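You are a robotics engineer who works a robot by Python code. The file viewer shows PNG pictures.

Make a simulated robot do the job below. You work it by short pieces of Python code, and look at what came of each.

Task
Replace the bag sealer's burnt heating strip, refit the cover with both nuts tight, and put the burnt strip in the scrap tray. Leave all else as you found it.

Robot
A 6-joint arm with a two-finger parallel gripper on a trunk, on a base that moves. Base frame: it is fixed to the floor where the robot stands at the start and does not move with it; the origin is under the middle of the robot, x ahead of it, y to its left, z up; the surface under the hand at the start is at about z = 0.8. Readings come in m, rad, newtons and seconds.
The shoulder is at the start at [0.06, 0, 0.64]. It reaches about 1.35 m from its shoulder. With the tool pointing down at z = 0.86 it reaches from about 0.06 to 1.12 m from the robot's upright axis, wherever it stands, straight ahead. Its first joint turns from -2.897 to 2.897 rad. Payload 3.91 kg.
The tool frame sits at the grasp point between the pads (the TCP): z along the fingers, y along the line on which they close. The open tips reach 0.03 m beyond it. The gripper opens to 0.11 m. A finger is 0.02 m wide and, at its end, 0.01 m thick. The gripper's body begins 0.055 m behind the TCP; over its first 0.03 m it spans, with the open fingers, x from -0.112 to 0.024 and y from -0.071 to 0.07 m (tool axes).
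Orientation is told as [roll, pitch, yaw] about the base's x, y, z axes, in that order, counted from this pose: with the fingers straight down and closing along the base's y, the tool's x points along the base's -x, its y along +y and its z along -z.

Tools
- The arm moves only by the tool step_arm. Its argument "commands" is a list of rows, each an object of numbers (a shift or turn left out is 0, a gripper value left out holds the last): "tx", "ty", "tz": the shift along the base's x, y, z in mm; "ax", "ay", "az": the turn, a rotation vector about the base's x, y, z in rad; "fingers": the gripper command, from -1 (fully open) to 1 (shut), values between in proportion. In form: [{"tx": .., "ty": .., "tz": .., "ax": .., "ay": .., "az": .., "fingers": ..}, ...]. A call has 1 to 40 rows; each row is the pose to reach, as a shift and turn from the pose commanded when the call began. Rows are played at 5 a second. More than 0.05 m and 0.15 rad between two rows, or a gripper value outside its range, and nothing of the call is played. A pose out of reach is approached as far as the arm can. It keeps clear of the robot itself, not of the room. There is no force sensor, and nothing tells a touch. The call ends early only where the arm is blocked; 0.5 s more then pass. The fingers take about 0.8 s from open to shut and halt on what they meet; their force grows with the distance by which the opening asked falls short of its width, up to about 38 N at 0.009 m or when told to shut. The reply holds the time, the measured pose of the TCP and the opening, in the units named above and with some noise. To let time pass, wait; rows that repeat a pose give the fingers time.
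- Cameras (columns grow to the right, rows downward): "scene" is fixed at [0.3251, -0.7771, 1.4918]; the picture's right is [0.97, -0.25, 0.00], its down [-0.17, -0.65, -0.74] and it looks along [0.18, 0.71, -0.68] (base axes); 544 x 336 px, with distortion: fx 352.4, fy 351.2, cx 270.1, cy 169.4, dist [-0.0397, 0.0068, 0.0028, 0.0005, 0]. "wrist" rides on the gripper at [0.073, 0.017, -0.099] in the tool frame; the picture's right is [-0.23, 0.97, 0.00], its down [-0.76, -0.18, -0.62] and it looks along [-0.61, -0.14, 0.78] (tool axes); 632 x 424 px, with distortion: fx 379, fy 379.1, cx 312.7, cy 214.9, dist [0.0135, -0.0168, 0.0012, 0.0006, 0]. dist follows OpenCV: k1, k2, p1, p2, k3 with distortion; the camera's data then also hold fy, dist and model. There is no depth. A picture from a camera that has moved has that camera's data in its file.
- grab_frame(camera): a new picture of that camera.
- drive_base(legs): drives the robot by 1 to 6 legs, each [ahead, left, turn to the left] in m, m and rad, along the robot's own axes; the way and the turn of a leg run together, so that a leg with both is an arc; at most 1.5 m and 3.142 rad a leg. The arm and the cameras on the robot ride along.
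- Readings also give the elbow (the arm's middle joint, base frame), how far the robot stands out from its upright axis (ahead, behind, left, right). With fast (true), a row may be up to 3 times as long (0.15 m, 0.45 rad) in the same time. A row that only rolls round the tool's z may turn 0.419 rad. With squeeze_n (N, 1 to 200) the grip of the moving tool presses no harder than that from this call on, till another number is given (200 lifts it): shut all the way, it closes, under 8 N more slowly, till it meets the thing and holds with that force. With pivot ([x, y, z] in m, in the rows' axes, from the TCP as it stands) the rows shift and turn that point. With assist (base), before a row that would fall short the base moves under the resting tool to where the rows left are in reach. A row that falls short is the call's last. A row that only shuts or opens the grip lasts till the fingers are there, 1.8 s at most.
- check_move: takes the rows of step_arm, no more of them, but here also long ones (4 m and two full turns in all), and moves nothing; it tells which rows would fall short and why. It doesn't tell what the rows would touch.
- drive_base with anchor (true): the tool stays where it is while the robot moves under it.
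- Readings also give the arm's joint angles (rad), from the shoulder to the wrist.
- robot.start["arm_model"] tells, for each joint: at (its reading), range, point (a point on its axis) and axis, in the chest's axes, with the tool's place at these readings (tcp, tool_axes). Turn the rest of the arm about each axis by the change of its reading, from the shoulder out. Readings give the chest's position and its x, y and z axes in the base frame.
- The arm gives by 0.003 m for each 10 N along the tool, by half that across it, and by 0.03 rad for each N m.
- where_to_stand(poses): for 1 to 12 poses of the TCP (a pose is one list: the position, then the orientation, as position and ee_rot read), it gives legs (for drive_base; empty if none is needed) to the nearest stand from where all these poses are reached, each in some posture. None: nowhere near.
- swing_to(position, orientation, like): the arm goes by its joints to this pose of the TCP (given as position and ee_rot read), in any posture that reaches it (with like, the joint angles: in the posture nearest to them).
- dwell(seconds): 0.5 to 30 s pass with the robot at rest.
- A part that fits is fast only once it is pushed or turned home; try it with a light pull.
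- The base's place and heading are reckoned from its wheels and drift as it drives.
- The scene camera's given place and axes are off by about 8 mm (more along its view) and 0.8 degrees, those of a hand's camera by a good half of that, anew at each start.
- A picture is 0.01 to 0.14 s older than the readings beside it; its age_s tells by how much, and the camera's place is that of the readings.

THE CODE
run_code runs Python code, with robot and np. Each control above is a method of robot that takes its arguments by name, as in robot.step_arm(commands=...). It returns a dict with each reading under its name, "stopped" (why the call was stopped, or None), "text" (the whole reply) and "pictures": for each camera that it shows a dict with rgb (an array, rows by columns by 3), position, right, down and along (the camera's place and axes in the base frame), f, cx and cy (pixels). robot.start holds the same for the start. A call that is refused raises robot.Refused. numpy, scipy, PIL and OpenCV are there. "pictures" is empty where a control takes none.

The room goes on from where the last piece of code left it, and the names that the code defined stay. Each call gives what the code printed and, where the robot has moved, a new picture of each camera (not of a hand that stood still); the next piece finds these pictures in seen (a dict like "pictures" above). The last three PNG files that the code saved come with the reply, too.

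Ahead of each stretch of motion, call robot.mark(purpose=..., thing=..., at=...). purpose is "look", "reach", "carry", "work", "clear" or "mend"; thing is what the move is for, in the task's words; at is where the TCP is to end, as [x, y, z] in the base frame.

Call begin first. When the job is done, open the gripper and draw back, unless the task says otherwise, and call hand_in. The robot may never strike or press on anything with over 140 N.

Request:
begin()

```text
The code runs in /workdir/runs/start0.
t: 0.0
position: [0.5456, 0.2212, 1.0689]
ee_rot: [0.0, 0.001, 0.0]
grip_width: 0.11
joint angles: [-0.429, -0.106, 0.0, 1.688, 0.0, 1.559, 0.429]
elbow: [0.0435, -0.0069, 1.2357]
robot x, y, heading: [0.0022, 0.0001, -0.001]
stands out: [0.662, 0.305, 0.305, 0.305]
chest position: [0.0622, 0.0002, 0.6387]
chest axes: [[1.0, 0.0, -0.0024], [0.0, 1.0, -0.0006], [0.0024, 0.0006, 1.0]]
at 0 s; pictures: scene, wrist
```

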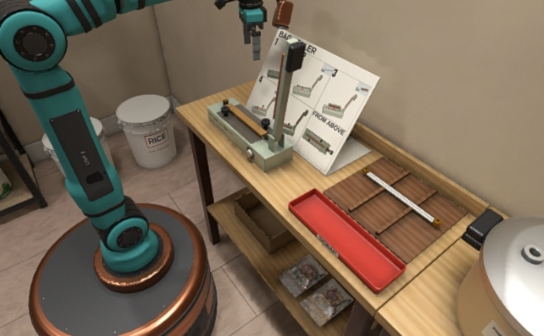

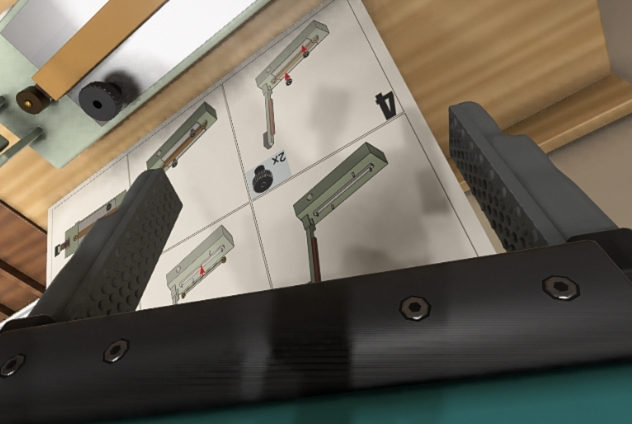

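```python
import numpy as np, cv2
from PIL import Image
print(robot.start.keys())
print(robot.start['text'] if 'text' in robot.start else '')
for k,p in robot.start['pictures'].items():
    print(k,{a:(b if a!='rgb' else b.shape) for a,b in p.items()})
print(robot.start['arm_model'])
def up(img,box=None,s=4,name='a.png'):
    im=Image.fromarray(img)
    if box: im=im.crop(box)
    im=im.resize((int(im.width*s),int(im.height*s)),Image.LANCZOS); im.save(name)
P=robot.start['pictures']
up(P['scene']['rgb'],(170,0,400,200),6,'s1.png')
up(P['scene']['rgb'],(270,130,500,320),6,'s2.png')
up(np.ascontiguousarray(P['wrist']['rgb'][::-1,::-1]),None,2.2,'w1.png')
```

```text
dict_keys(['stopped', 'text', 't', 'position', 'ee_rot', 'grip_width', 'joint angles', 'elbow', 'robot x, y, heading', 'stands out', 'chest position', 'chest axes', 'pictures', 'arm_model'])
t: 0.0
position: [0.5456, 0.2212, 1.0689]
ee_rot: [0.0, 0.001, 0.0]
grip_width: 0.11
joint angles: [-0.429, -0.106, 0.0, 1.688, 0.0, 1.559, 0.429]
elbow: [0.0435, -0.0069, 1.2357]
robot x, y, heading: [0.0022, 0.0001, -0.001]
stands out: [0.662, 0.305, 0.305, 0.305]
chest position: [0.0622, 0.0002, 0.6387]
chest axes: [[1.0, 0.0, -0.0024], [0.0, 1.0, -0.0006], [0.0024, 0.0006, 1.0]]
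scene {'position': array([ 0.3251, -0.7771,  1.4918]), 'right': array([ 0.9682, -0.25  ,  0.    ]), 'down': array([-0.169 , -0.6547, -0.7368]), 'along': array([ 0.1842,  0.7134, -0.6762]), 'f': 352.4, 'cx': 270.1, 'cy': 169.4, 'fy': 351.2, 'dist': array([-0.0397,  0.0068,  0.0028,  0.0005,  0.    ]), 'model': 'radial', 'age_s': 0.119, 'rgb': (336, 544, 3)}
wrist {'position': array([0.4726, 0.2388, 1.1662]), 'right': array([ 0.2271,  0.9739, -0.0015]), 'down': array([ 0.762 , -0.1767,  0.623 ]), 'along': array([ 0.6065, -0.1427, -0.7822]), 'f': 379.0, 'cx': 312.7, 'cy': 214.9, 'fy': 379.1, 'dist': array([ 0.0135, -0.0168,  0.0012,  0.0006,  0.    ]), 'model': 'radial', 'age_s': 0.041, 'rgb': (424, 632, 3)}
{'at': [-0.42987, -0.10577, 0.0, 1.68773, -0.0007, 1.55806, 0.42987], 'range': [[-2.86234, 2.86234], [-1.46608, 2.05949], [0.0, 0.0], [0.03491, 2.56563], [-2.86234, 2.86234], [-2.00713, 2.00713], [-3.00197, 3.00197]], 'point': [[-0.0012, -0.0003, -0.1493], [-0.0015, -0.0004, 0.0007], [-0.019, -0.0084, 0.1775], [-0.018, -0.0077, 0.595], [0.1415, 0.0655, 0.6397], [0.4798, 0.2205, 0.6364], [0.4801, 0.2206, 0.5664]], 'axis': [[0.0024, 0.0006, -1.0], [-0.4168, 0.909, -0.0004], [0.0, 0.0, 0.0], [-0.4168, 0.909, -0.0004], [0.909, 0.4168, -0.0088], [-0.4168, 0.909, -0.0011], [0.004, 0.0006, -1.0]], 'slides': [False, False, False, False, False, False, False], 'tcp': [0.4806, 0.2207, 0.4314], 'tool_axes': [[-1.0, -0.0001, -0.004], [-0.0001, 1.0, 0.0006], [0.004, 0.0006, -1.0]]}
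at 0 s; pictures: s1.png, s2.png, w1.png
```

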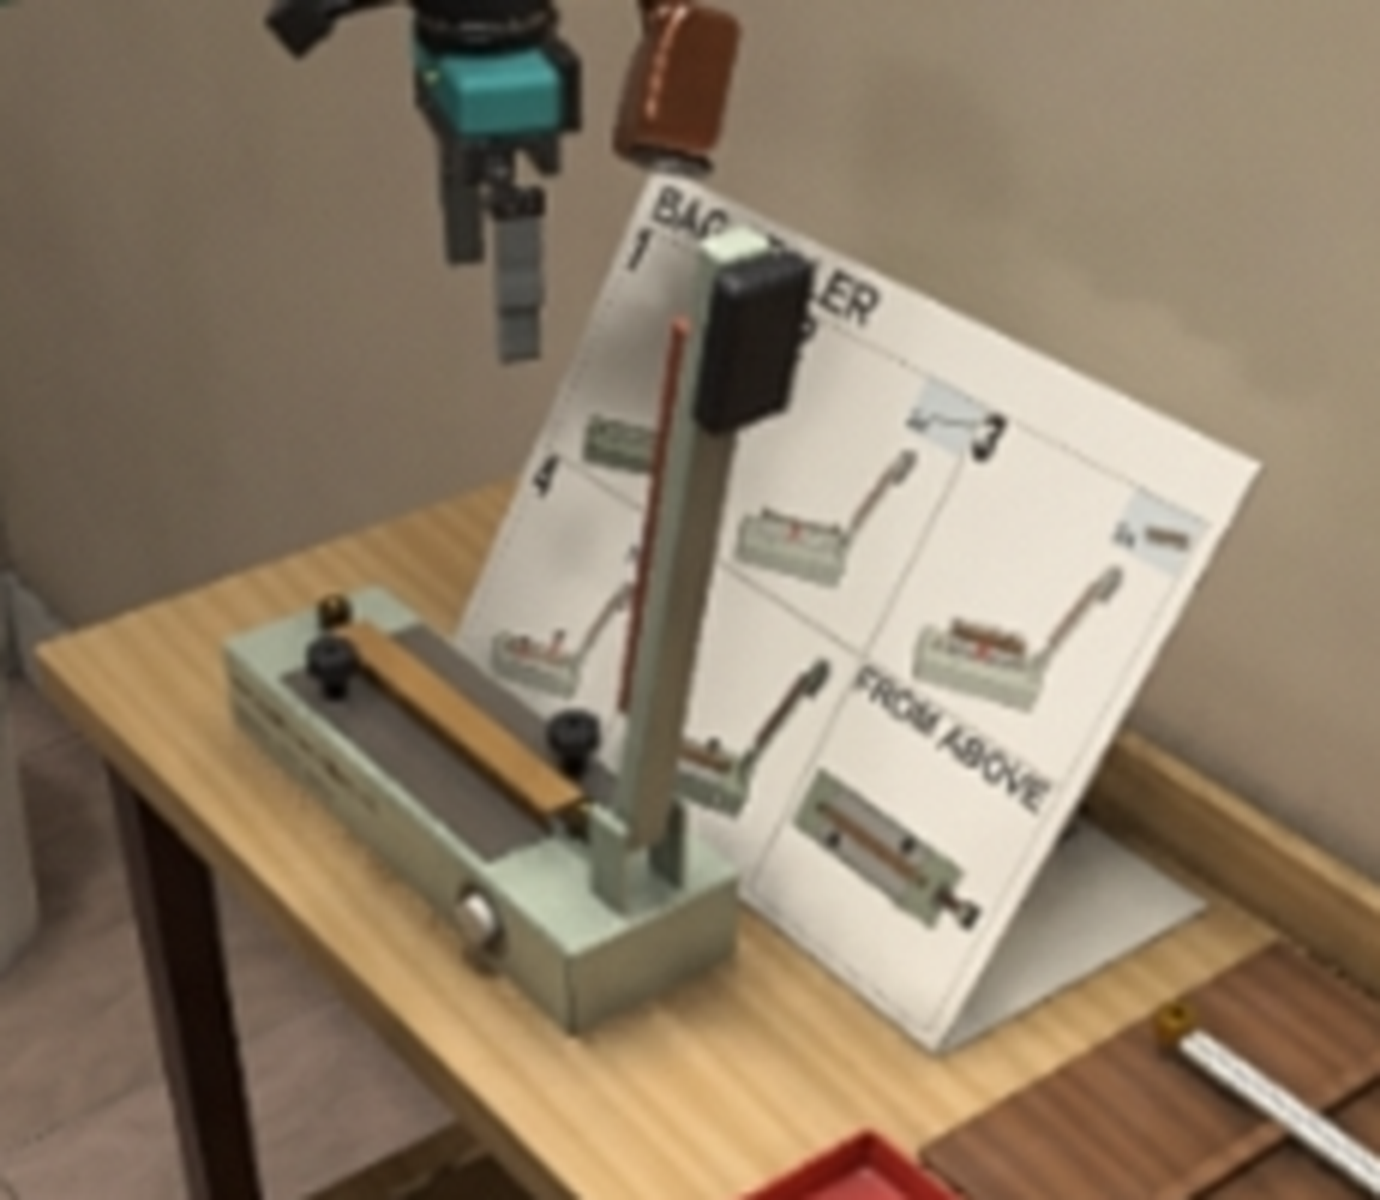

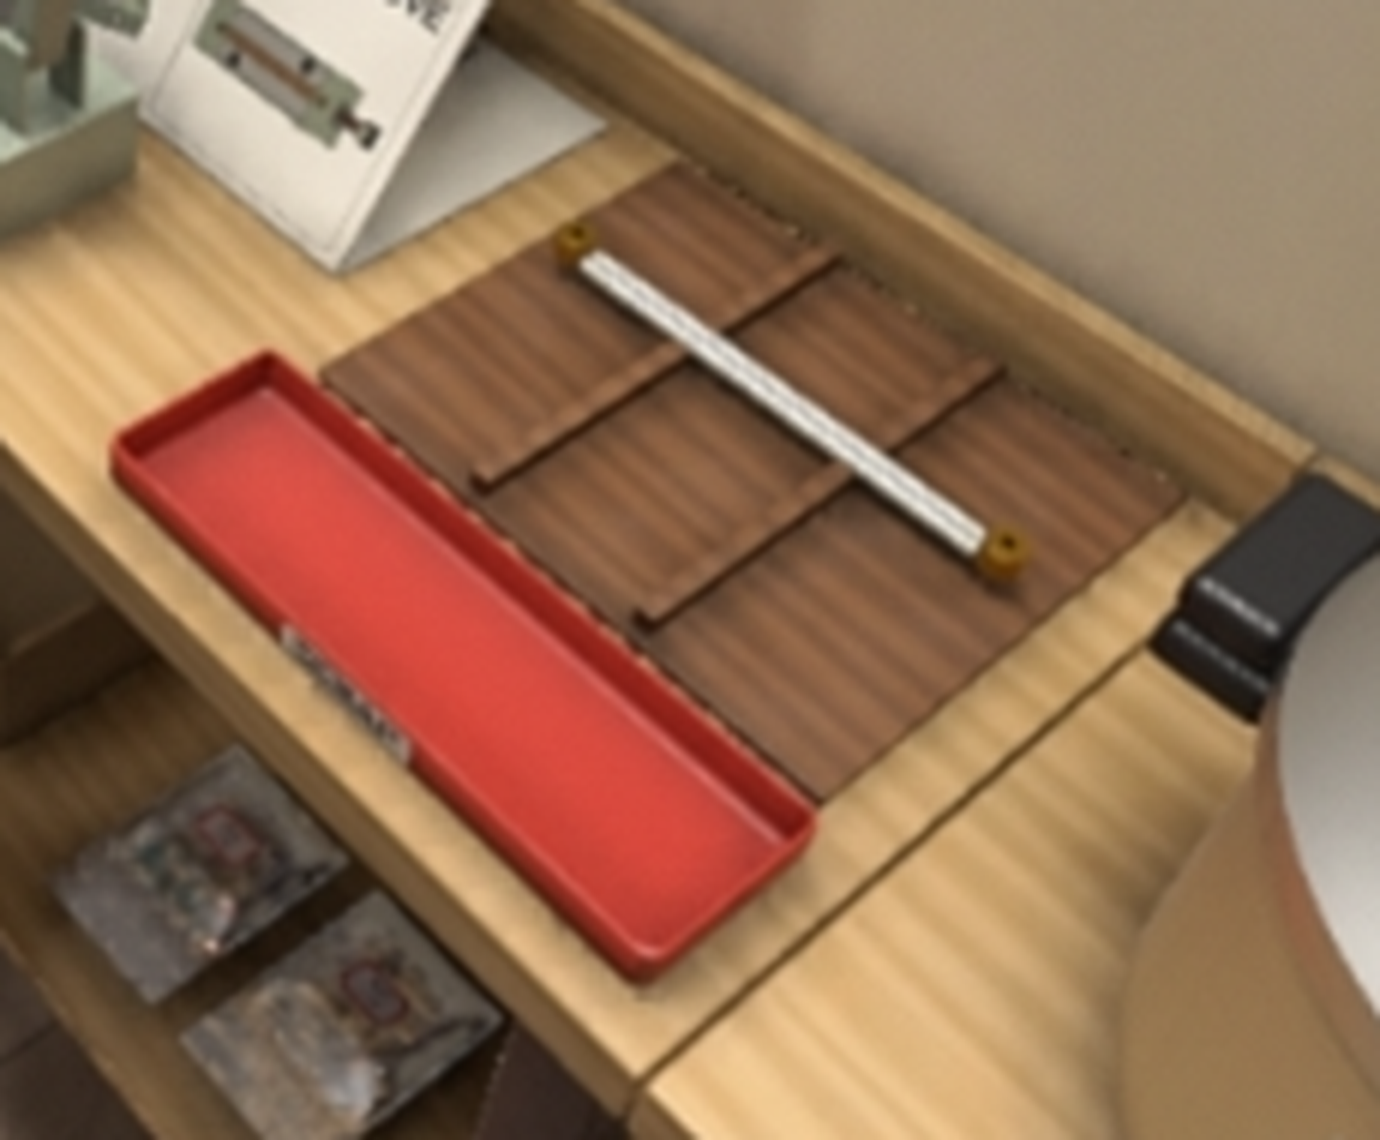

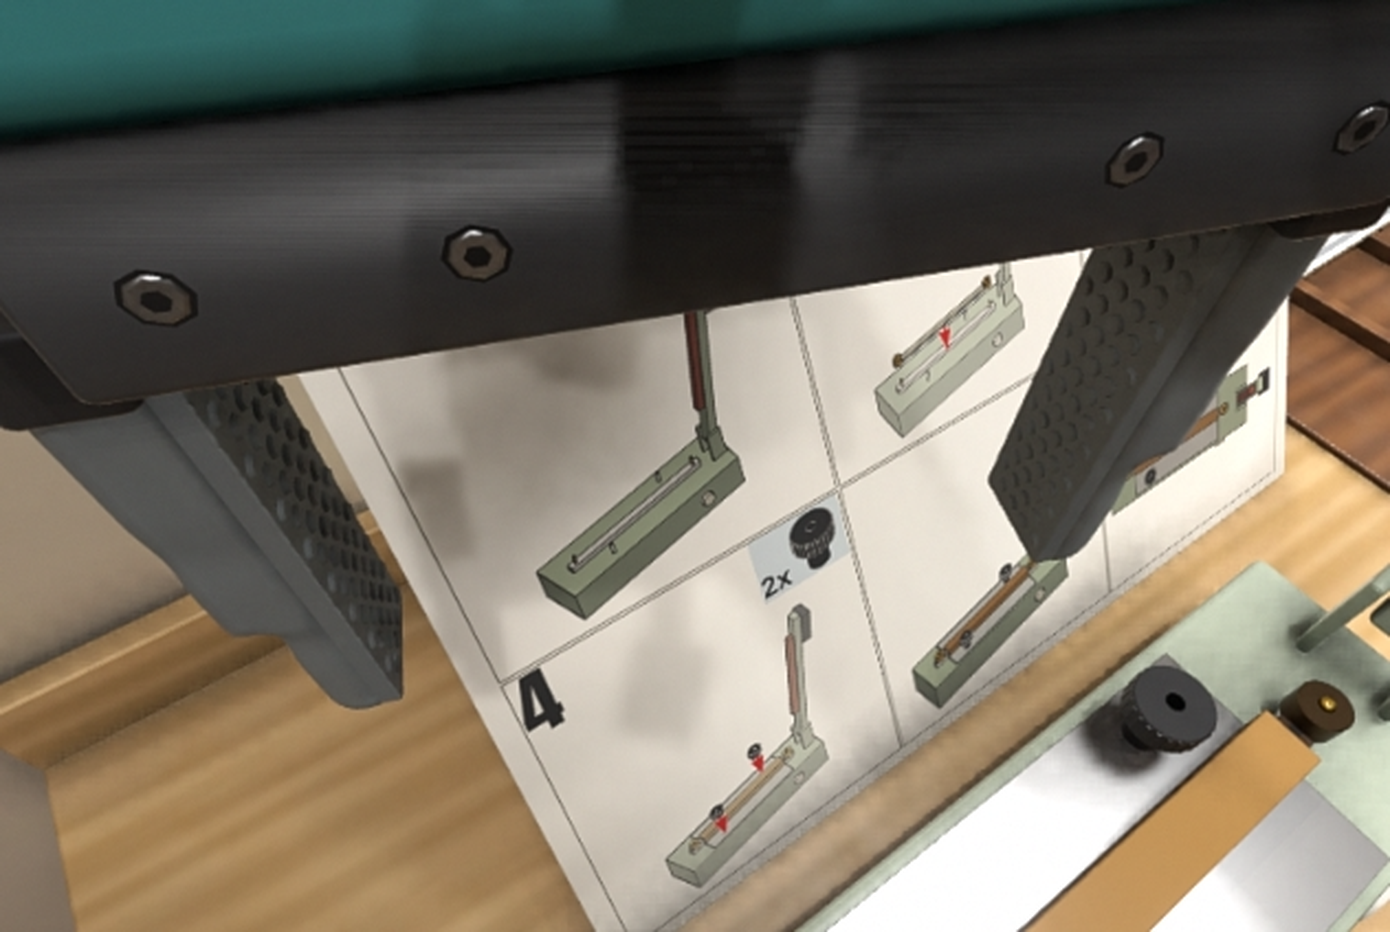

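```python
from scipy.spatial.transform import Rotation as Rot
def KD(p): return np.array([[p['f'],0,p['cx']],[0,p.get('fy',p['f']),p['cy']],[0,0,1.]]), np.array(p['dist'],float)
def RC(p): return np.array([p['right'],p['down'],p['along']],float)
def ray(p,uv):
    K,D=KD(p); n=cv2.undistortPoints(np.array([[uv]],float),K,D)[0,0]
    d=RC(p).T@np.array([n[0],n[1],1.]); return np.array(p['position'],float), d/np.linalg.norm(d)
def onz(p,uv,z):
    o,d=ray(p,uv); return o+d*(z-o[2])/d[2]
def proj(p,X):
    X=np.atleast_2d(np.array(X,float)); K,D=KD(p)
    c=(X-np.array(p['position']))@RC(p).T
    return cv2.projectPoints(c,np.zeros(3),np.zeros(3),K,D)[0][:,0]
def tri(obs):
    A=np.zeros((3,3));b=np.zeros(3);rs=[]
    for p,uv in obs:
        o,d=ray(p,uv);M=np.eye(3)-np.outer(d,d);A+=M;b+=M@o;rs.append((o,M))
    X=np.linalg.solve(A,b);return X,[float(np.linalg.norm(M@(X-o))) for o,M in rs]
np.set_printoptions(precision=4,suppress=True,linewidth=150)
S0=P['scene'];W0=P['wrist']
def s1(x,y): return (170+x/6-.5,y/6-.5)
def s2(x,y): return (270+x/6-.5,130+y/6-.5)
def w1(x,y): return (632-x/2.2-.5,424-y/2.2-.5)
print('nutB',tri([(S0,s1(575,728)),(W0,w1(1174,702))]))
print('corner back right top',tri([(S0,s1(738,868)),(W0,w1(1257,562))]))
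print('card corner',tri([(S0,s1(938,1048)),(W0,w1(1283,472))]))
for n,uv,z in [('tbl corner',s1(38,655),.8),('sealer bottom corner',s1(572,1035),.8),('sealer bottom R',s1(735,952),.8),('sealer top fr',s1(572,955),.85),('top fl',s1(228,640),.85),('top bl',s1(378,588),.85),('top br',s1(738,868),.85),('nutA',s1(331,655),.88),('nutB',s1(575,728),.88),('postA',s1(334,603),.87),
 ('card',s1(938,1048),.8),('card back',s1(1205,908),.8),
 ('strip1',s2(575,236),.83),('strip2',s2(1007,545),.83),('tray',s2(270,352),.82),('tray',s2(113,442),.82),('tray',s2(640,965),.82),('tray',s2(815,818),.82),
 ('board',s2(322,378),.805),('board',s2(680,162),.805),('board',s2(1188,497),.805),('board',s2(822,800),.805),
 ('rib',s2(478,475),.815),('rib',s2(838,252),.815),('rib',s2(643,612),.815),('rib',s2(1000,362),.815),('tbl',s2(635,1085),.8)]:
    print(n,onz(S0,uv,z))
up(W0['rgb'],(0,0,240,200),5,'w2.png')
up(np.ascontiguousarray(W0['rgb'][::-1,::-1]),(220,100,590,424),4,'w3.png')
```

```text
nutB (array([0.5352, 0.0615, 0.8977]), [0.00840082737270895, 0.008400827372709063])
corner back right top (array([ 0.5911, -0.0272,  0.8667]), [0.006778708049214224, 0.006778708049214105])
card corner (array([ 0.6599, -0.1206,  0.8167]), [0.004570073641551262, 0.004570073641551092])
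tbl corner [0.266  0.3525 0.8   ]
sealer bottom corner [ 0.4961 -0.0542  0.8   ]
sealer bottom R [ 0.5899 -0.0151  0.8   ]
sealer top fr [ 0.4968 -0.0533  0.85  ]
top fl [0.3749 0.259  0.85  ]
top bl [0.4661 0.2928 0.85  ]
top br [ 0.5907 -0.0103  0.85  ]
nutA [0.4236 0.1818 0.88  ]
nutB [0.5324 0.0834 0.88  ]
postA [0.4352 0.2499 0.87  ]
card [ 0.663  -0.1066  0.8   ]
card back [ 0.835  -0.0419  0.8   ]
strip1 [ 0.7633 -0.1427  0.83  ]
strip2 [ 0.8512 -0.356   0.83  ]
tray [ 0.6041 -0.1697  0.82  ]
tray [ 0.5212 -0.2037  0.82  ]
tray [ 0.6273 -0.4803  0.82  ]
tray [ 0.7159 -0.4438  0.82  ]
board [ 0.6274 -0.1774  0.805 ]
board [ 0.8558 -0.0812  0.805 ]
board [ 0.9628 -0.3368  0.805 ]
board [ 0.7312 -0.4301  0.805 ]
rib [ 0.6667 -0.256   0.815 ]
rib [ 0.8896 -0.1697  0.815 ]
rib [ 0.701  -0.3395  0.815 ]
rib [ 0.9221 -0.253   0.815 ]
tbl [ 0.6144 -0.5112  0.8   ]
at 0 s; pictures: w2.png, w3.png
```

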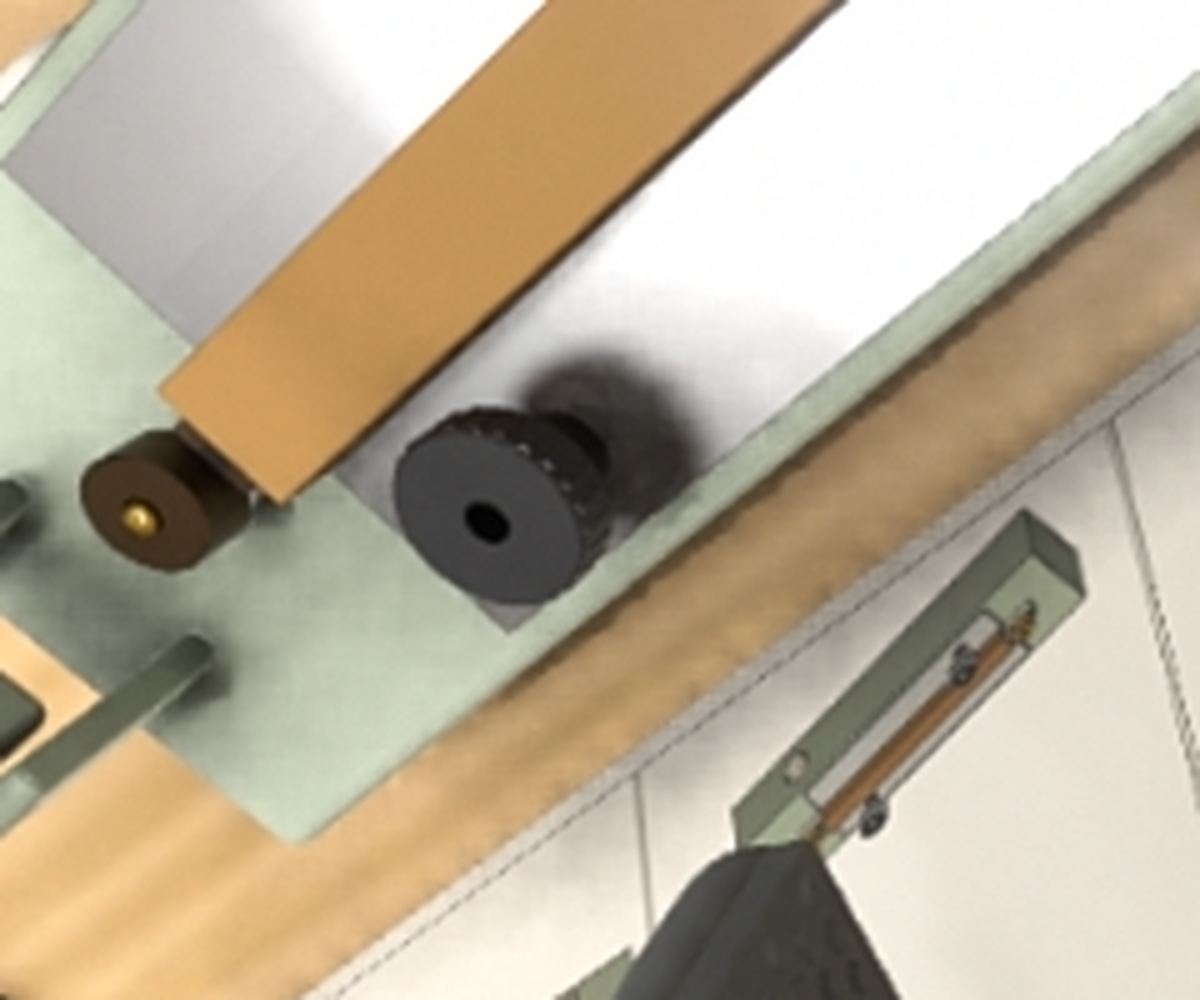

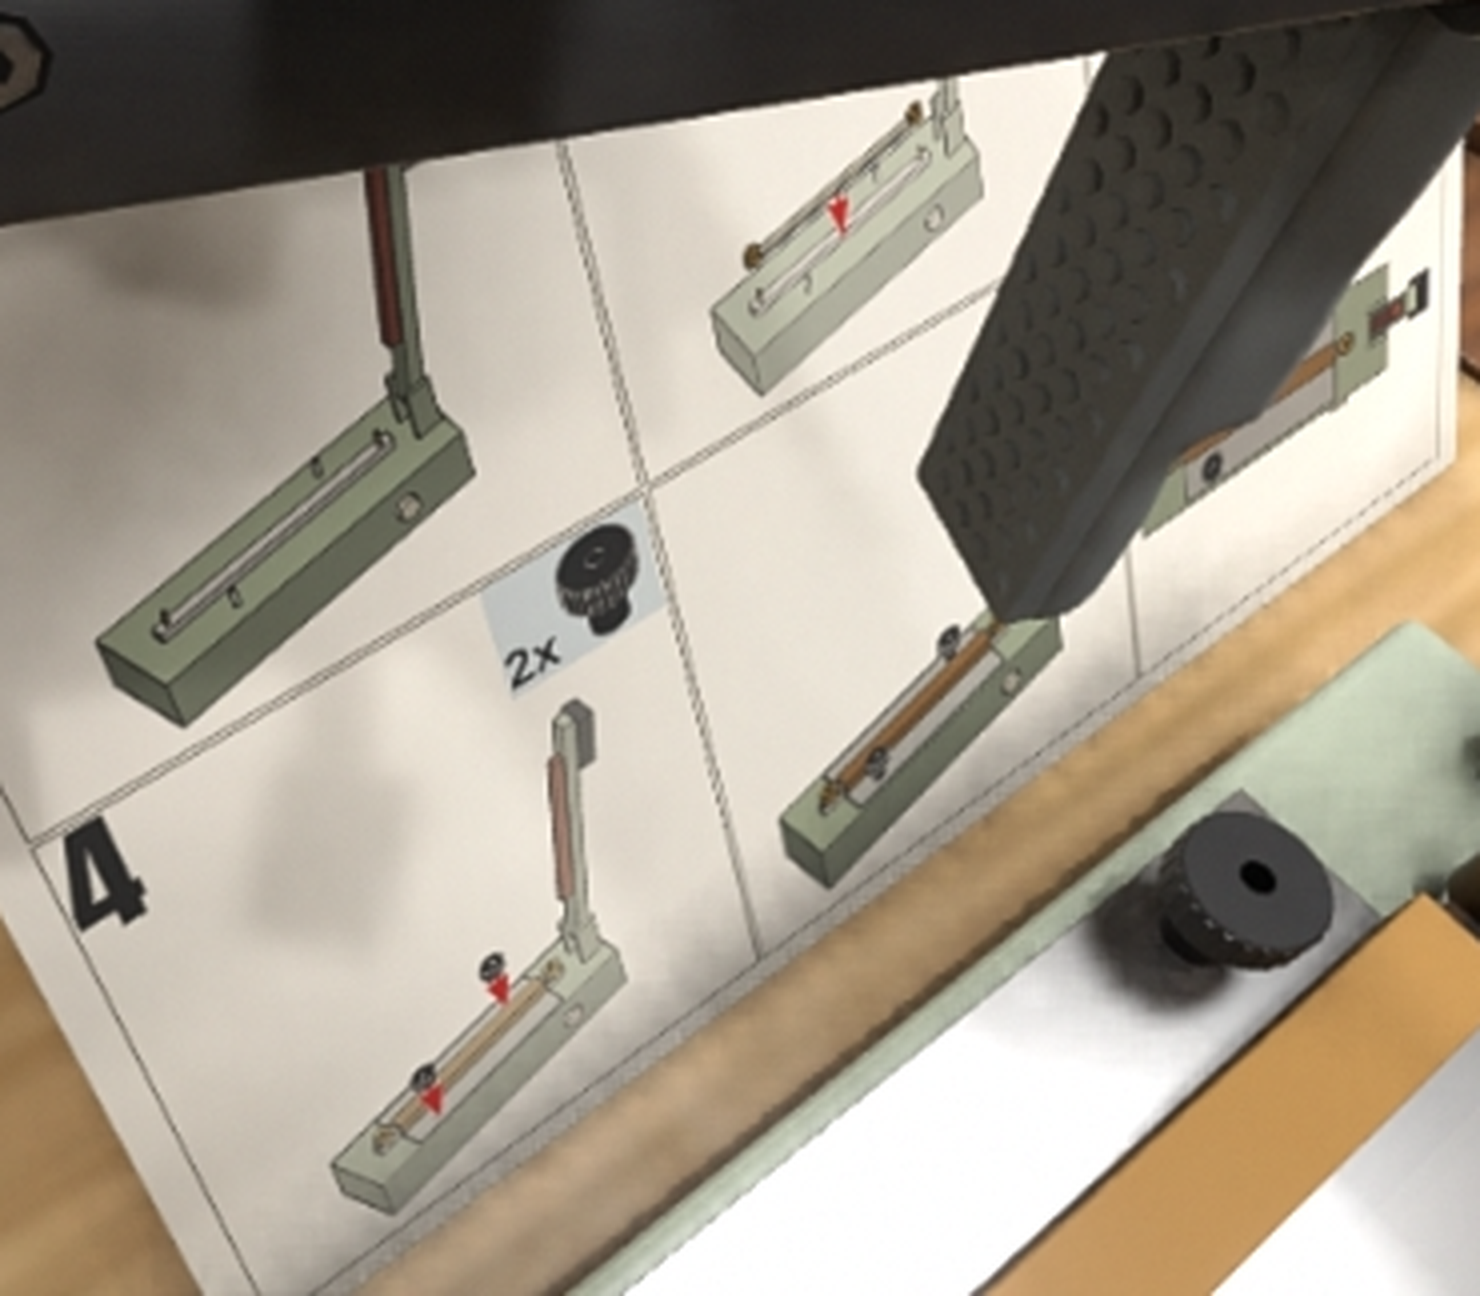

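```python
def grab(cam,n=4):
    ps=[robot.grab_frame(camera=cam) for i in range(n)]
    pp=[r['pictures'][cam] for r in ps]
    p=dict(pp[-1]); p['rgb']=np.clip(np.mean([q['rgb'].astype(float) for q in pp],0)+.5,0,255).astype(np.uint8)
    for k in ['position','right','down','along']: p[k]=np.mean([np.array(q[k],float) for q in pp],0)
    p['tcp']=np.mean([r['position'] for r in ps],0) if 'position' in ps[0] else None
    p['rots']=[r.get('ee_rot') for r in ps]
    p['grip']=np.mean([r['grip_width'] for r in ps]) if 'grip_width' in ps[0] else None
    p['last']={k:v for k,v in ps[-1].items() if k!='pictures'}
    return p
S0=grab('scene',8); W0=grab('wrist',6)
print(W0['last'],W0['tcp'],W0['rots'],W0['position'])
def grid(img,box,s,name,step=10,pts=None,gamma=1.0):
    x0,y0,x1,y1=box
    im=img[y0:y1,x0:x1].astype(np.float32)/255
    im=(np.clip(im,0,1)**gamma*255).astype(np.uint8)
    im=cv2.resize(im,None,fx=s,fy=s,interpolation=cv2.INTER_CUBIC); im=np.ascontiguousarray(im)
    if step:
      for x in range((x0+step-1)//step*step,x1,step):
        X=int((x-x0+.5)*s); cv2.line(im,(X,0),(X,8),(255,255,0),1); cv2.putText(im,str(x),(X-12,20),0,.4,(255,255,0),1)
      for y in range((y0+step-1)//step*step,y1,step):
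        Y=int((y-y0+.5)*s); cv2.line(im,(0,Y),(8,Y),(255,255,0),1); cv2.putText(im,str(y),(10,Y+4),0,.4,(255,255,0),1)
    if pts is not None:
        for q in pts:
            cv2.circle(im,(int(round((q[0]-x0+.5)*s-.5)),int(round((q[1]-y0+.5)*s-.5))),1,(255,0,255),-1)
    Image.fromarray(im).save(name)
grid(S0['rgb'],(190,0,330,70),10,'a.png',gamma=.7)
grid(S0['rgb'],(195,85,305,180),12,'b.png',gamma=.8)
th=np.radians(21.3); U=np.array([np.cos(th),np.sin(th),0]);V=np.array([-np.sin(th),np.cos(th),0])
def onpl(p,uv,X0,n):
    o,d=ray(p,uv); return o+d*((np.array(X0)-o)@n)/(d@n)
def uv_(X): return np.array([X@U,X@V,X[2]])
C=np.array([0.544,-0.032,.85])
for n,q in [('lever bot',s1(640,870)),('lever top',s1(735,240)),('pad top',s1(680,322)),('pad bot',s1(626,708)),('handle',s1(790,265))]:
    print(n,uv_(onpl(S0,q,C,U)))
for n,uv,z in [('sealer top fr',s1(572,955),.85),('top fl',s1(228,640),.85),('top bl',s1(378,588),.85),('top br',s1(738,868),.85),('nutA',s1(331,655),.885),('nutB',s1(575,728),.885),('postA',s1(334,603),.87),
 ('card',s1(938,1048),.8),('card back',s1(1205,908),.8),('tbl corner',s1(38,655),.8)]:
    print(n,uv_(onz(S0,uv,z)))
c0=onz(S0,s1(938,1048),.8)
print('card top R',uv_(onpl(S0,s1(1260,462),c0,V)))
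ct=onpl(S0,s1(1260,462),c0,V)
print('card top L',uv_(onz(S0,s1(652,175),ct[2])))
for n,q in [('brown',s1(620,150)),('brown',s1(712,160)),('brown',s1(738,15)),('brown',s1(670,180)),('cam',s1(270,25)),('cam',s1(298,55))]:
    print(n,onpl(S0,q,[0,.2212,0],np.array([0,1.,0]))-W0['tcp'])
print(proj(S0,[[.5456,.2212-.06,1.0389],[.5456,.2212+.06,1.0389]]), s1(520,358),s1(463,263))
```

```text
{'stopped': None, 'text': 'taken', 'taken': ''} None [None, None, None, None, None, None] [0.4726 0.2388 1.1662]
lever bot [ 0.4952 -0.2131  0.8655]
lever top [ 0.4952 -0.2642  1.189 ]
pad top [ 0.4952 -0.2333  1.1466]
pad bot [ 0.4952 -0.2008  0.9512]
handle [ 0.4952 -0.2951  1.1902]
sealer top fr [ 0.4435 -0.2302  0.85  ]
top fl [0.4433 0.1051 0.85  ]
top bl [0.5406 0.1035 0.85  ]
top br [ 0.5466 -0.2242  0.85  ]
nutA [0.4571 0.0085 0.885 ]
nutB [ 0.5222 -0.1216  0.885 ]
postA [0.4962 0.0747 0.87  ]
card [ 0.579  -0.3402  0.8   ]
card back [ 0.7628 -0.3423  0.8   ]
tbl corner [0.3759 0.2318 0.8   ]
card top R [ 0.7269 -0.3402  1.0632]
card top L [0.7115 0.0721 1.0632]
Traceback (most recent call last):
  File "code3", line 45, in <module>
    print(n,onpl(S0,q,[0,.2212,0],np.array([0,1.,0]))-W0['tcp'])
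            ~~~~~~~~~~~~~~~~~~~~~~~~~~~~~~~~~~~~~~~~~^~~~~~~~~~
TypeError: unsupported operand type(s) for -: 'float' and 'NoneType'
at 0 s; pictures: a.png, b.png
```

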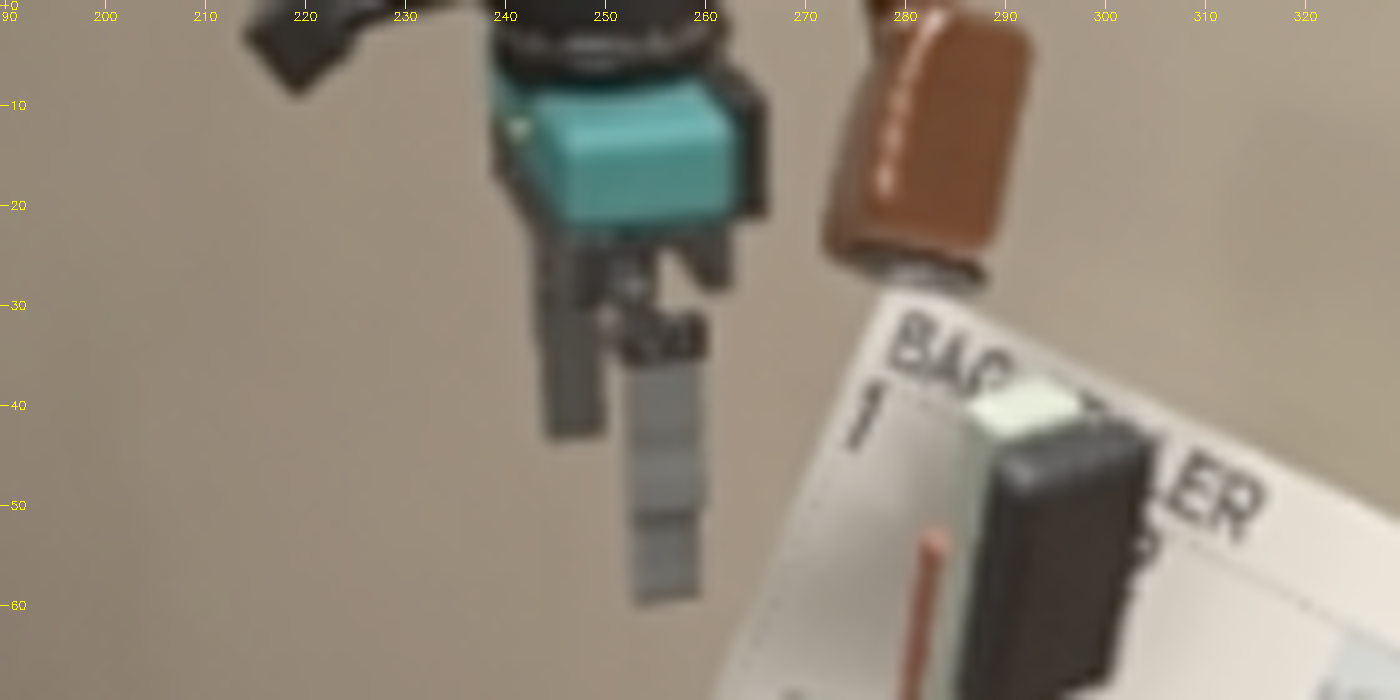

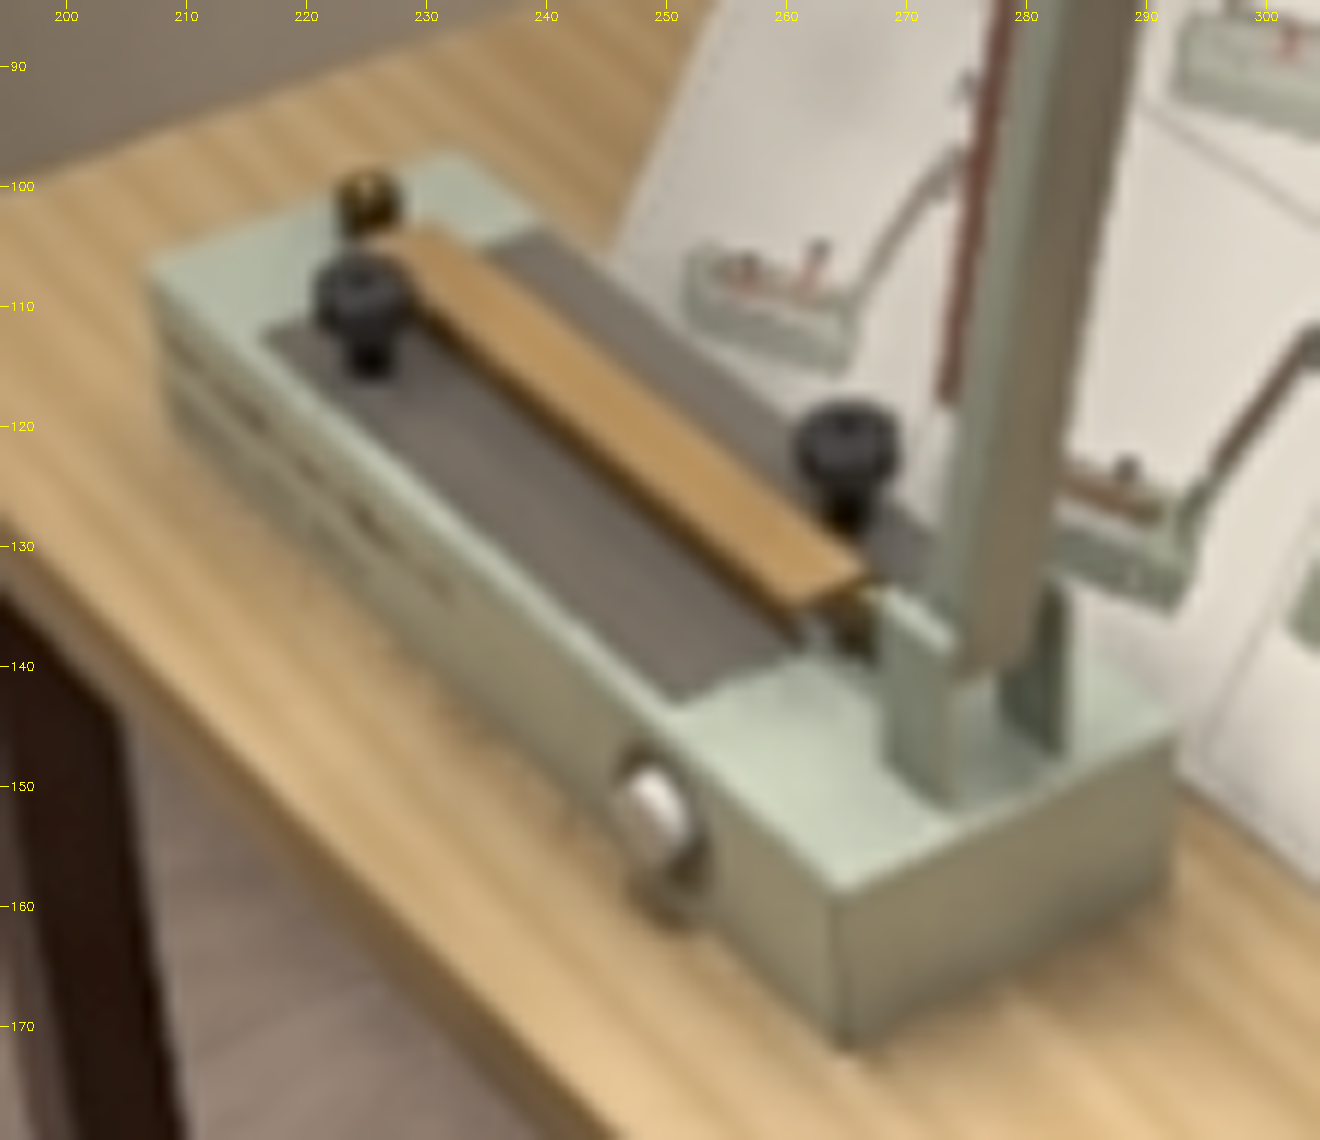

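```python
T0=np.array(robot.start['position'])
print(proj(S0,[T0+[0,-.06,-.03],T0+[0,.06,-.03]]), 'seen',(256,59.5),(247,43))
# rotate-correct scene cam roughly through pixel offset
off=np.array([256,59.5])-proj(S0,[T0+[0,-.06,-.03]])[0]
print(off)
for n,q in [('brown',(272,24)),('brown',(288,27)),('brown',(293,4)),('brown',(281,29)),('cam',(214,3)),('cam',(219,9)),('teal',(238,5)),('teal',(266,15))]:
    print(n,onpl(S0,np.array(q)-off,T0,np.array([0,1.,0]))-T0)
r=robot.check_move(commands=[{'tx':-100,'ty':-50,'tz':-50,'az':0.37}]);print(r)
grid(W0['rgb'],(0,130,220,350),5,'a.png',gamma=.6)
grid(W0['rgb'],(420,80,632,290),5,'b.png',gamma=.6)
grid(S0['rgb'],(0,0,544,336),2.5,'c.png',step=50,gamma=.8)
```

```text
[[262.8461  60.2609]
 [253.9015  44.0771]] seen (256, 59.5) (247, 43)
[-6.8461 -0.7609]
brown [ 0.0635 -0.      0.0462]
brown [ 0.113  -0.      0.0328]
brown [ 0.1249 -0.      0.0981]
brown [ 0.0915 -0.      0.0288]
cam [-0.1003 -0.      0.1184]
cam [-0.088  -0.      0.1015]
teal [-0.0347 -0.      0.1078]
teal [ 0.0452 -0.      0.0737]
{'stopped': None, 'text': 'every row is in reach', 'every row is in reach': '', 'pictures': {}}
at 0 s; pictures: scene, wrist, a.png, b.png, c.png
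```

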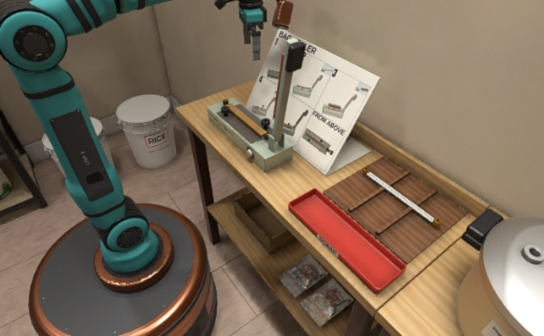

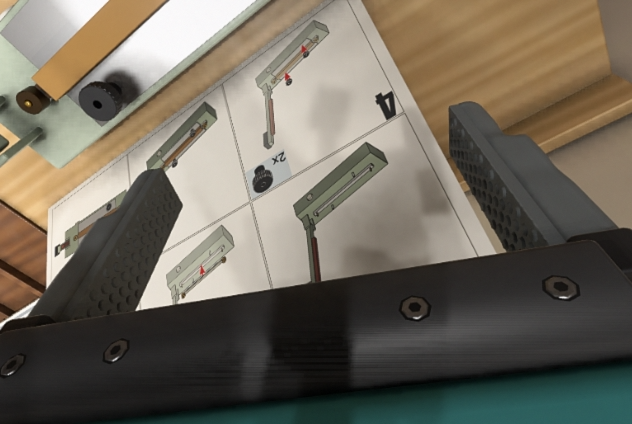

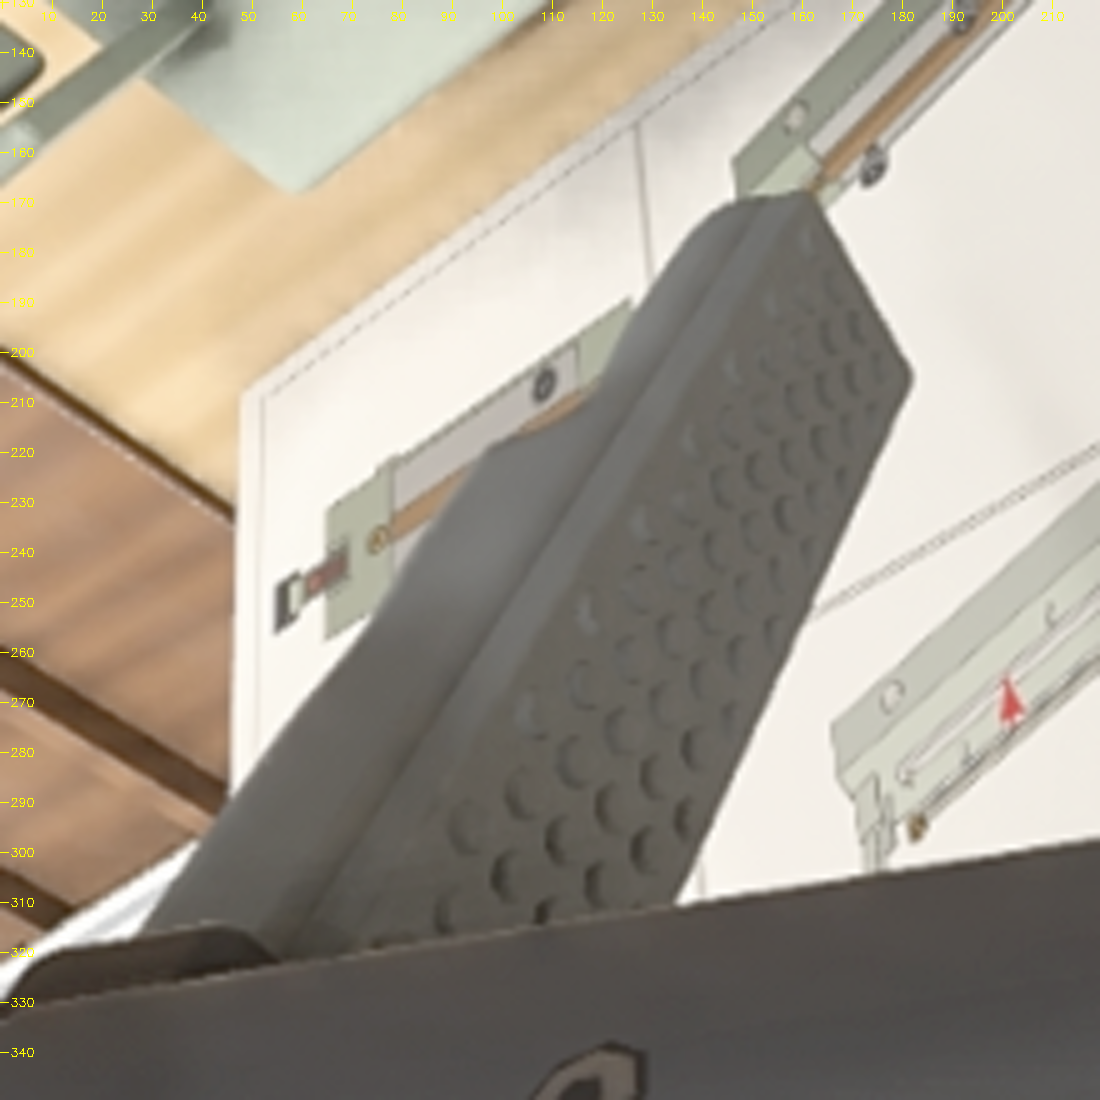

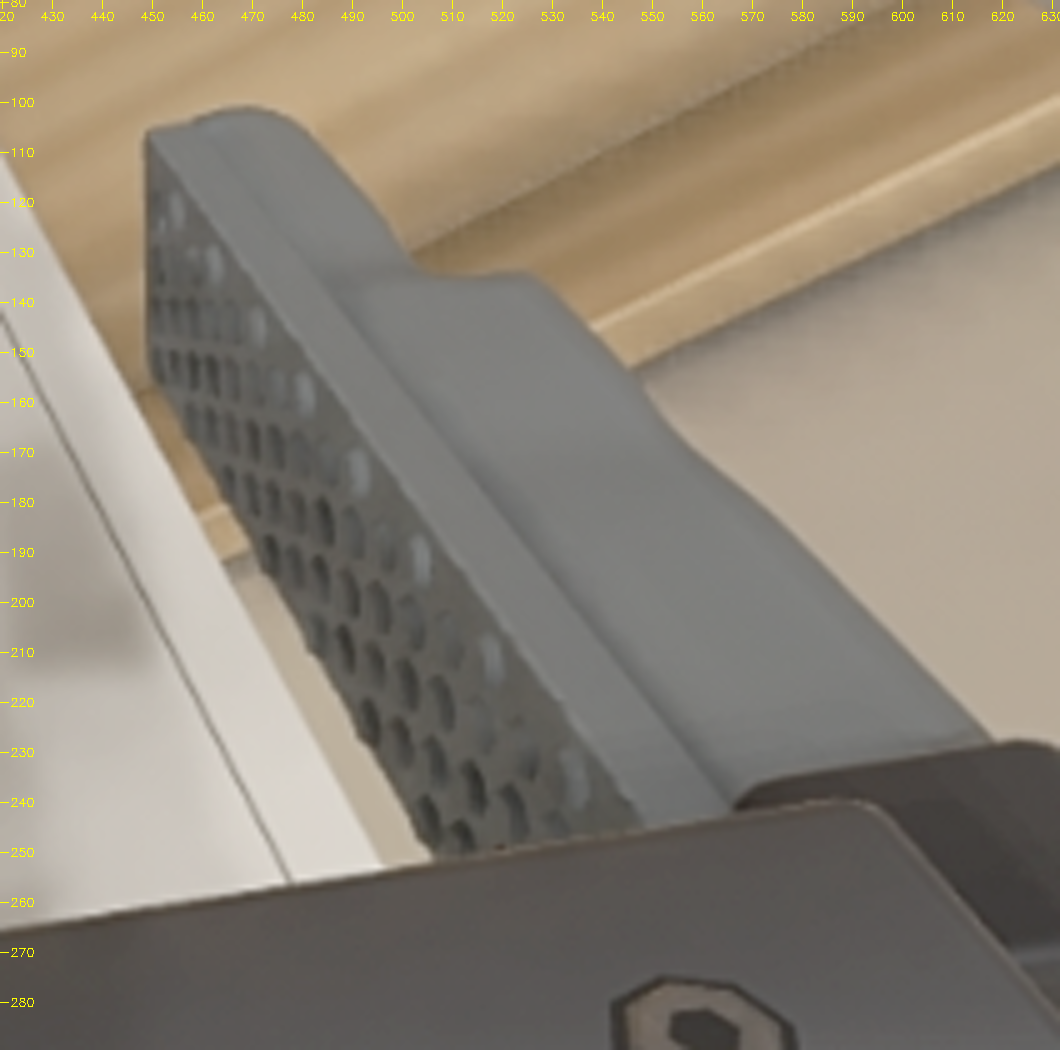

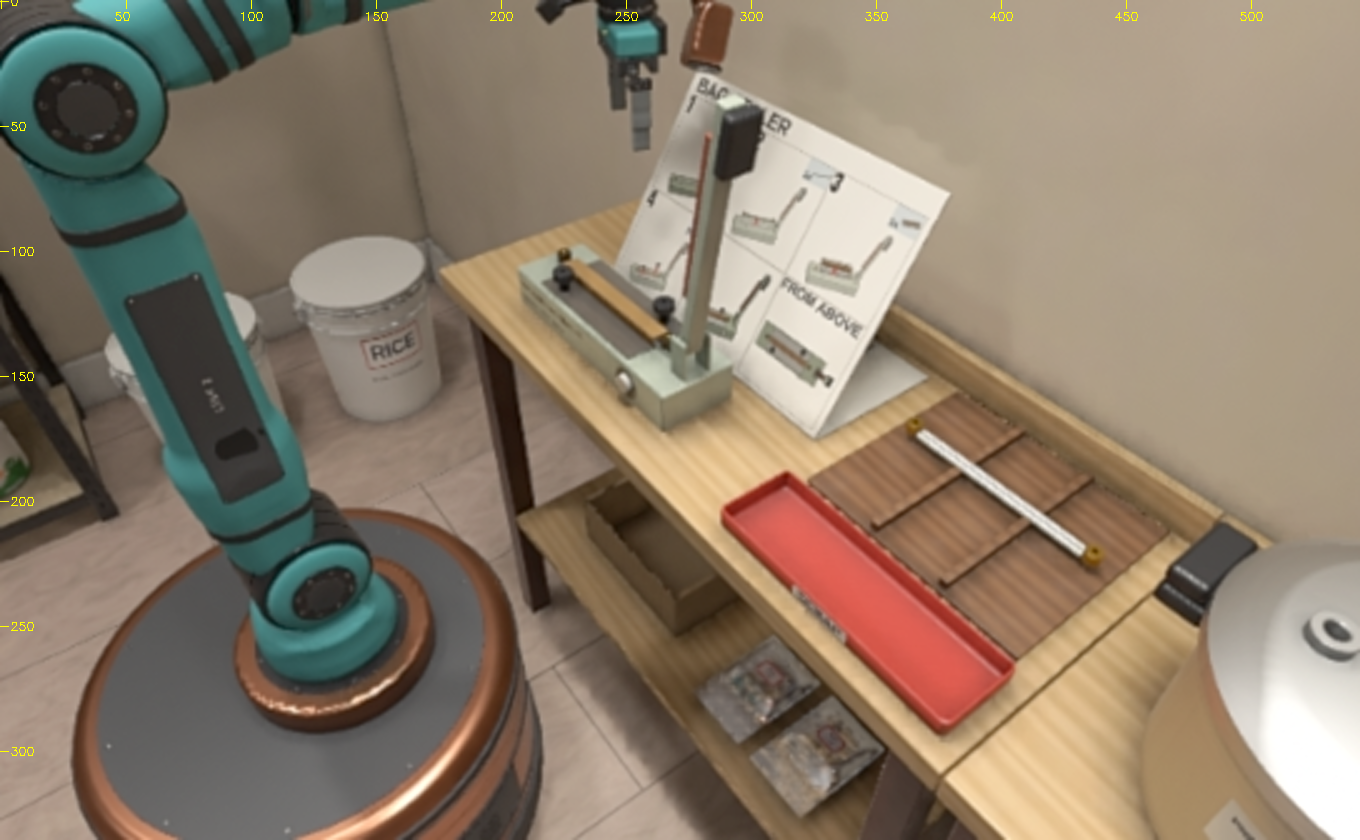

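```python
R0=np.diag([-1.,1,-1])
def Rz(a): return Rot.from_rotvec([0,0,a]).as_matrix()
def Rof(e): return Rot.from_euler('xyz',e).as_matrix()@R0
def UV(u,v,z): return u*U+v*V+np.array([0,0,z])
cmd={'p':np.array([0.5456,0.2212,1.0689]),'yaw':0.0,'w':0.11}
def fing(w): return float(np.clip(1-2*w/0.11,-1,1))
LOG=[];last=None
def play(states,**kw):
    """states: list of (p,yaw,w) absolute"""
    global last
    for i in range(0,len(states),40):
        ch=states[i:i+40];rows=[]
        for p,yaw,w in ch:
            d=(np.array(p)-cmd['p'])*1000
            rows.append(dict(tx=float(d[0]),ty=float(d[1]),tz=float(d[2]),az=float(yaw-cmd['yaw']),fingers=fing(w)))
        r=robot.step_arm(commands=rows,**kw); last=r
        cmd.update(p=np.array(ch[-1][0],float),yaw=ch[-1][1],w=ch[-1][2])
        LOG.append((dict(cmd),{k:v for k,v in r.items() if k!='pictures'}))
        if r['stopped']: print('STOPPED',r['stopped'],r['text']); break
    print('t',r['t'],'pos',r['position'],'err mm',np.round((np.array(r['position'])-cmd['p'])*1000,1),'rot',r['ee_rot'],'yawcmd %.3f'%cmd['yaw'],'w',r['grip_width'],'j7',r['joint angles'][-1])
    return r
def path(wps,dp=0.035,da=0.13,blend=0.0,start=None):
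    """wps: list of (p,yaw,w); smooth rows through them, corners rounded"""
    s0=start or (cmd['p'],cmd['yaw'],cmd['w'])
    Q=[np.r_[s0[0],s0[1],s0[2]]]
    for p,y,w in wps:
        q=Q[-1].copy()
        if p is not None:q[:3]=p
        if y is not None:q[3]=y
        if w is not None:q[4]=w
        Q.append(q)
    Q=np.array(Q)
    cost=np.array([max(np.linalg.norm(b[:3]-a[:3])/dp,abs(b[3]-a[3])/da,1e-6) for a,b in zip(Q[:-1],Q[1:])])
    s=np.r_[0,np.cumsum(cost)];L=s[-1]
    n=int(np.ceil(L+1.5))
    # trapezoid timing
    v=np.minimum(1,np.minimum((np.arange(n)+1)/2.,(n-np.arange(n))/2.5)); ss=np.cumsum(v)/v.sum()*L
    f=lambda t:np.array([np.interp(t,s,Q[:,k]) for k in range(5)])
    out=[]
    for t in ss:
        b=min(blend,t,L-t)
        q=np.mean([f(t+e) for e in np.linspace(-b,b,7)],0) if b>0 else f(t)
        out.append((q[:3],float(q[3]),float(q[4])))
    return out
def go(wps,dp=0.035,da=0.13,blend=0.0,**kw): return play(path(wps,dp,da,blend),**kw)
VIEWS={}
def shot(name,n=4):
    p=grab('wrist',n); p['cmd']=dict(cmd)
    if last is not None:
        p['tcp']=np.array(last['position']);p['rot']=np.array(last['ee_rot']);p['grip']=last['grip_width'];p['q']=last['joint angles']
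    VIEWS[name]=p; return p
W0['tcp']=T0;W0['rot']=np.array(robot.start['ee_rot']);W0['grip']=.11;W0['cmd']=dict(cmd);VIEWS['w0']=W0
nutA0=UV(0.477,0.0,0.905)
robot.mark(purpose='reach',thing='front cover nut',at=[float(x) for x in nutA0])
r=go([(UV(0.47,0.02,1.04),-0.3,0.07)])
p=shot('w1'); print(r['text'])
grid(p['rgb'],(0,0,632,330),2.4,'a.png',step=20,gamma=.8)
```

```text
t 2.4 pos [0.4294, 0.1897, 1.0394] err mm [-1.2  0.3 -0.6] rot [-0.002, -0.001, -0.297] yawcmd -0.300 w 0.07 j7 0.773
t: 2.4
position: [0.4294, 0.1897, 1.0394]
ee_rot: [-0.002, -0.001, -0.297]
grip_width: 0.07
joint angles: [-0.476, -0.307, 0.0, 1.913, -0.002, 1.536, 0.773]
elbow: [-0.06, -0.0645, 1.2182]
joints allow a turn about the tool's z of: [2.094, -3.665]
robot x, y, heading: [0.0022, 0.0001, -0.001]
stands out: [0.543, 0.305, 0.305, 0.305]
chest position: [0.0604, -0.0004, 0.6401]
chest axes: [[1.0, 0.0, -0.0014], [0.0, 1.0, -0.0002], [0.0014, 0.0002, 1.0]]
at 2 s; pictures: scene, wrist, a.png
```

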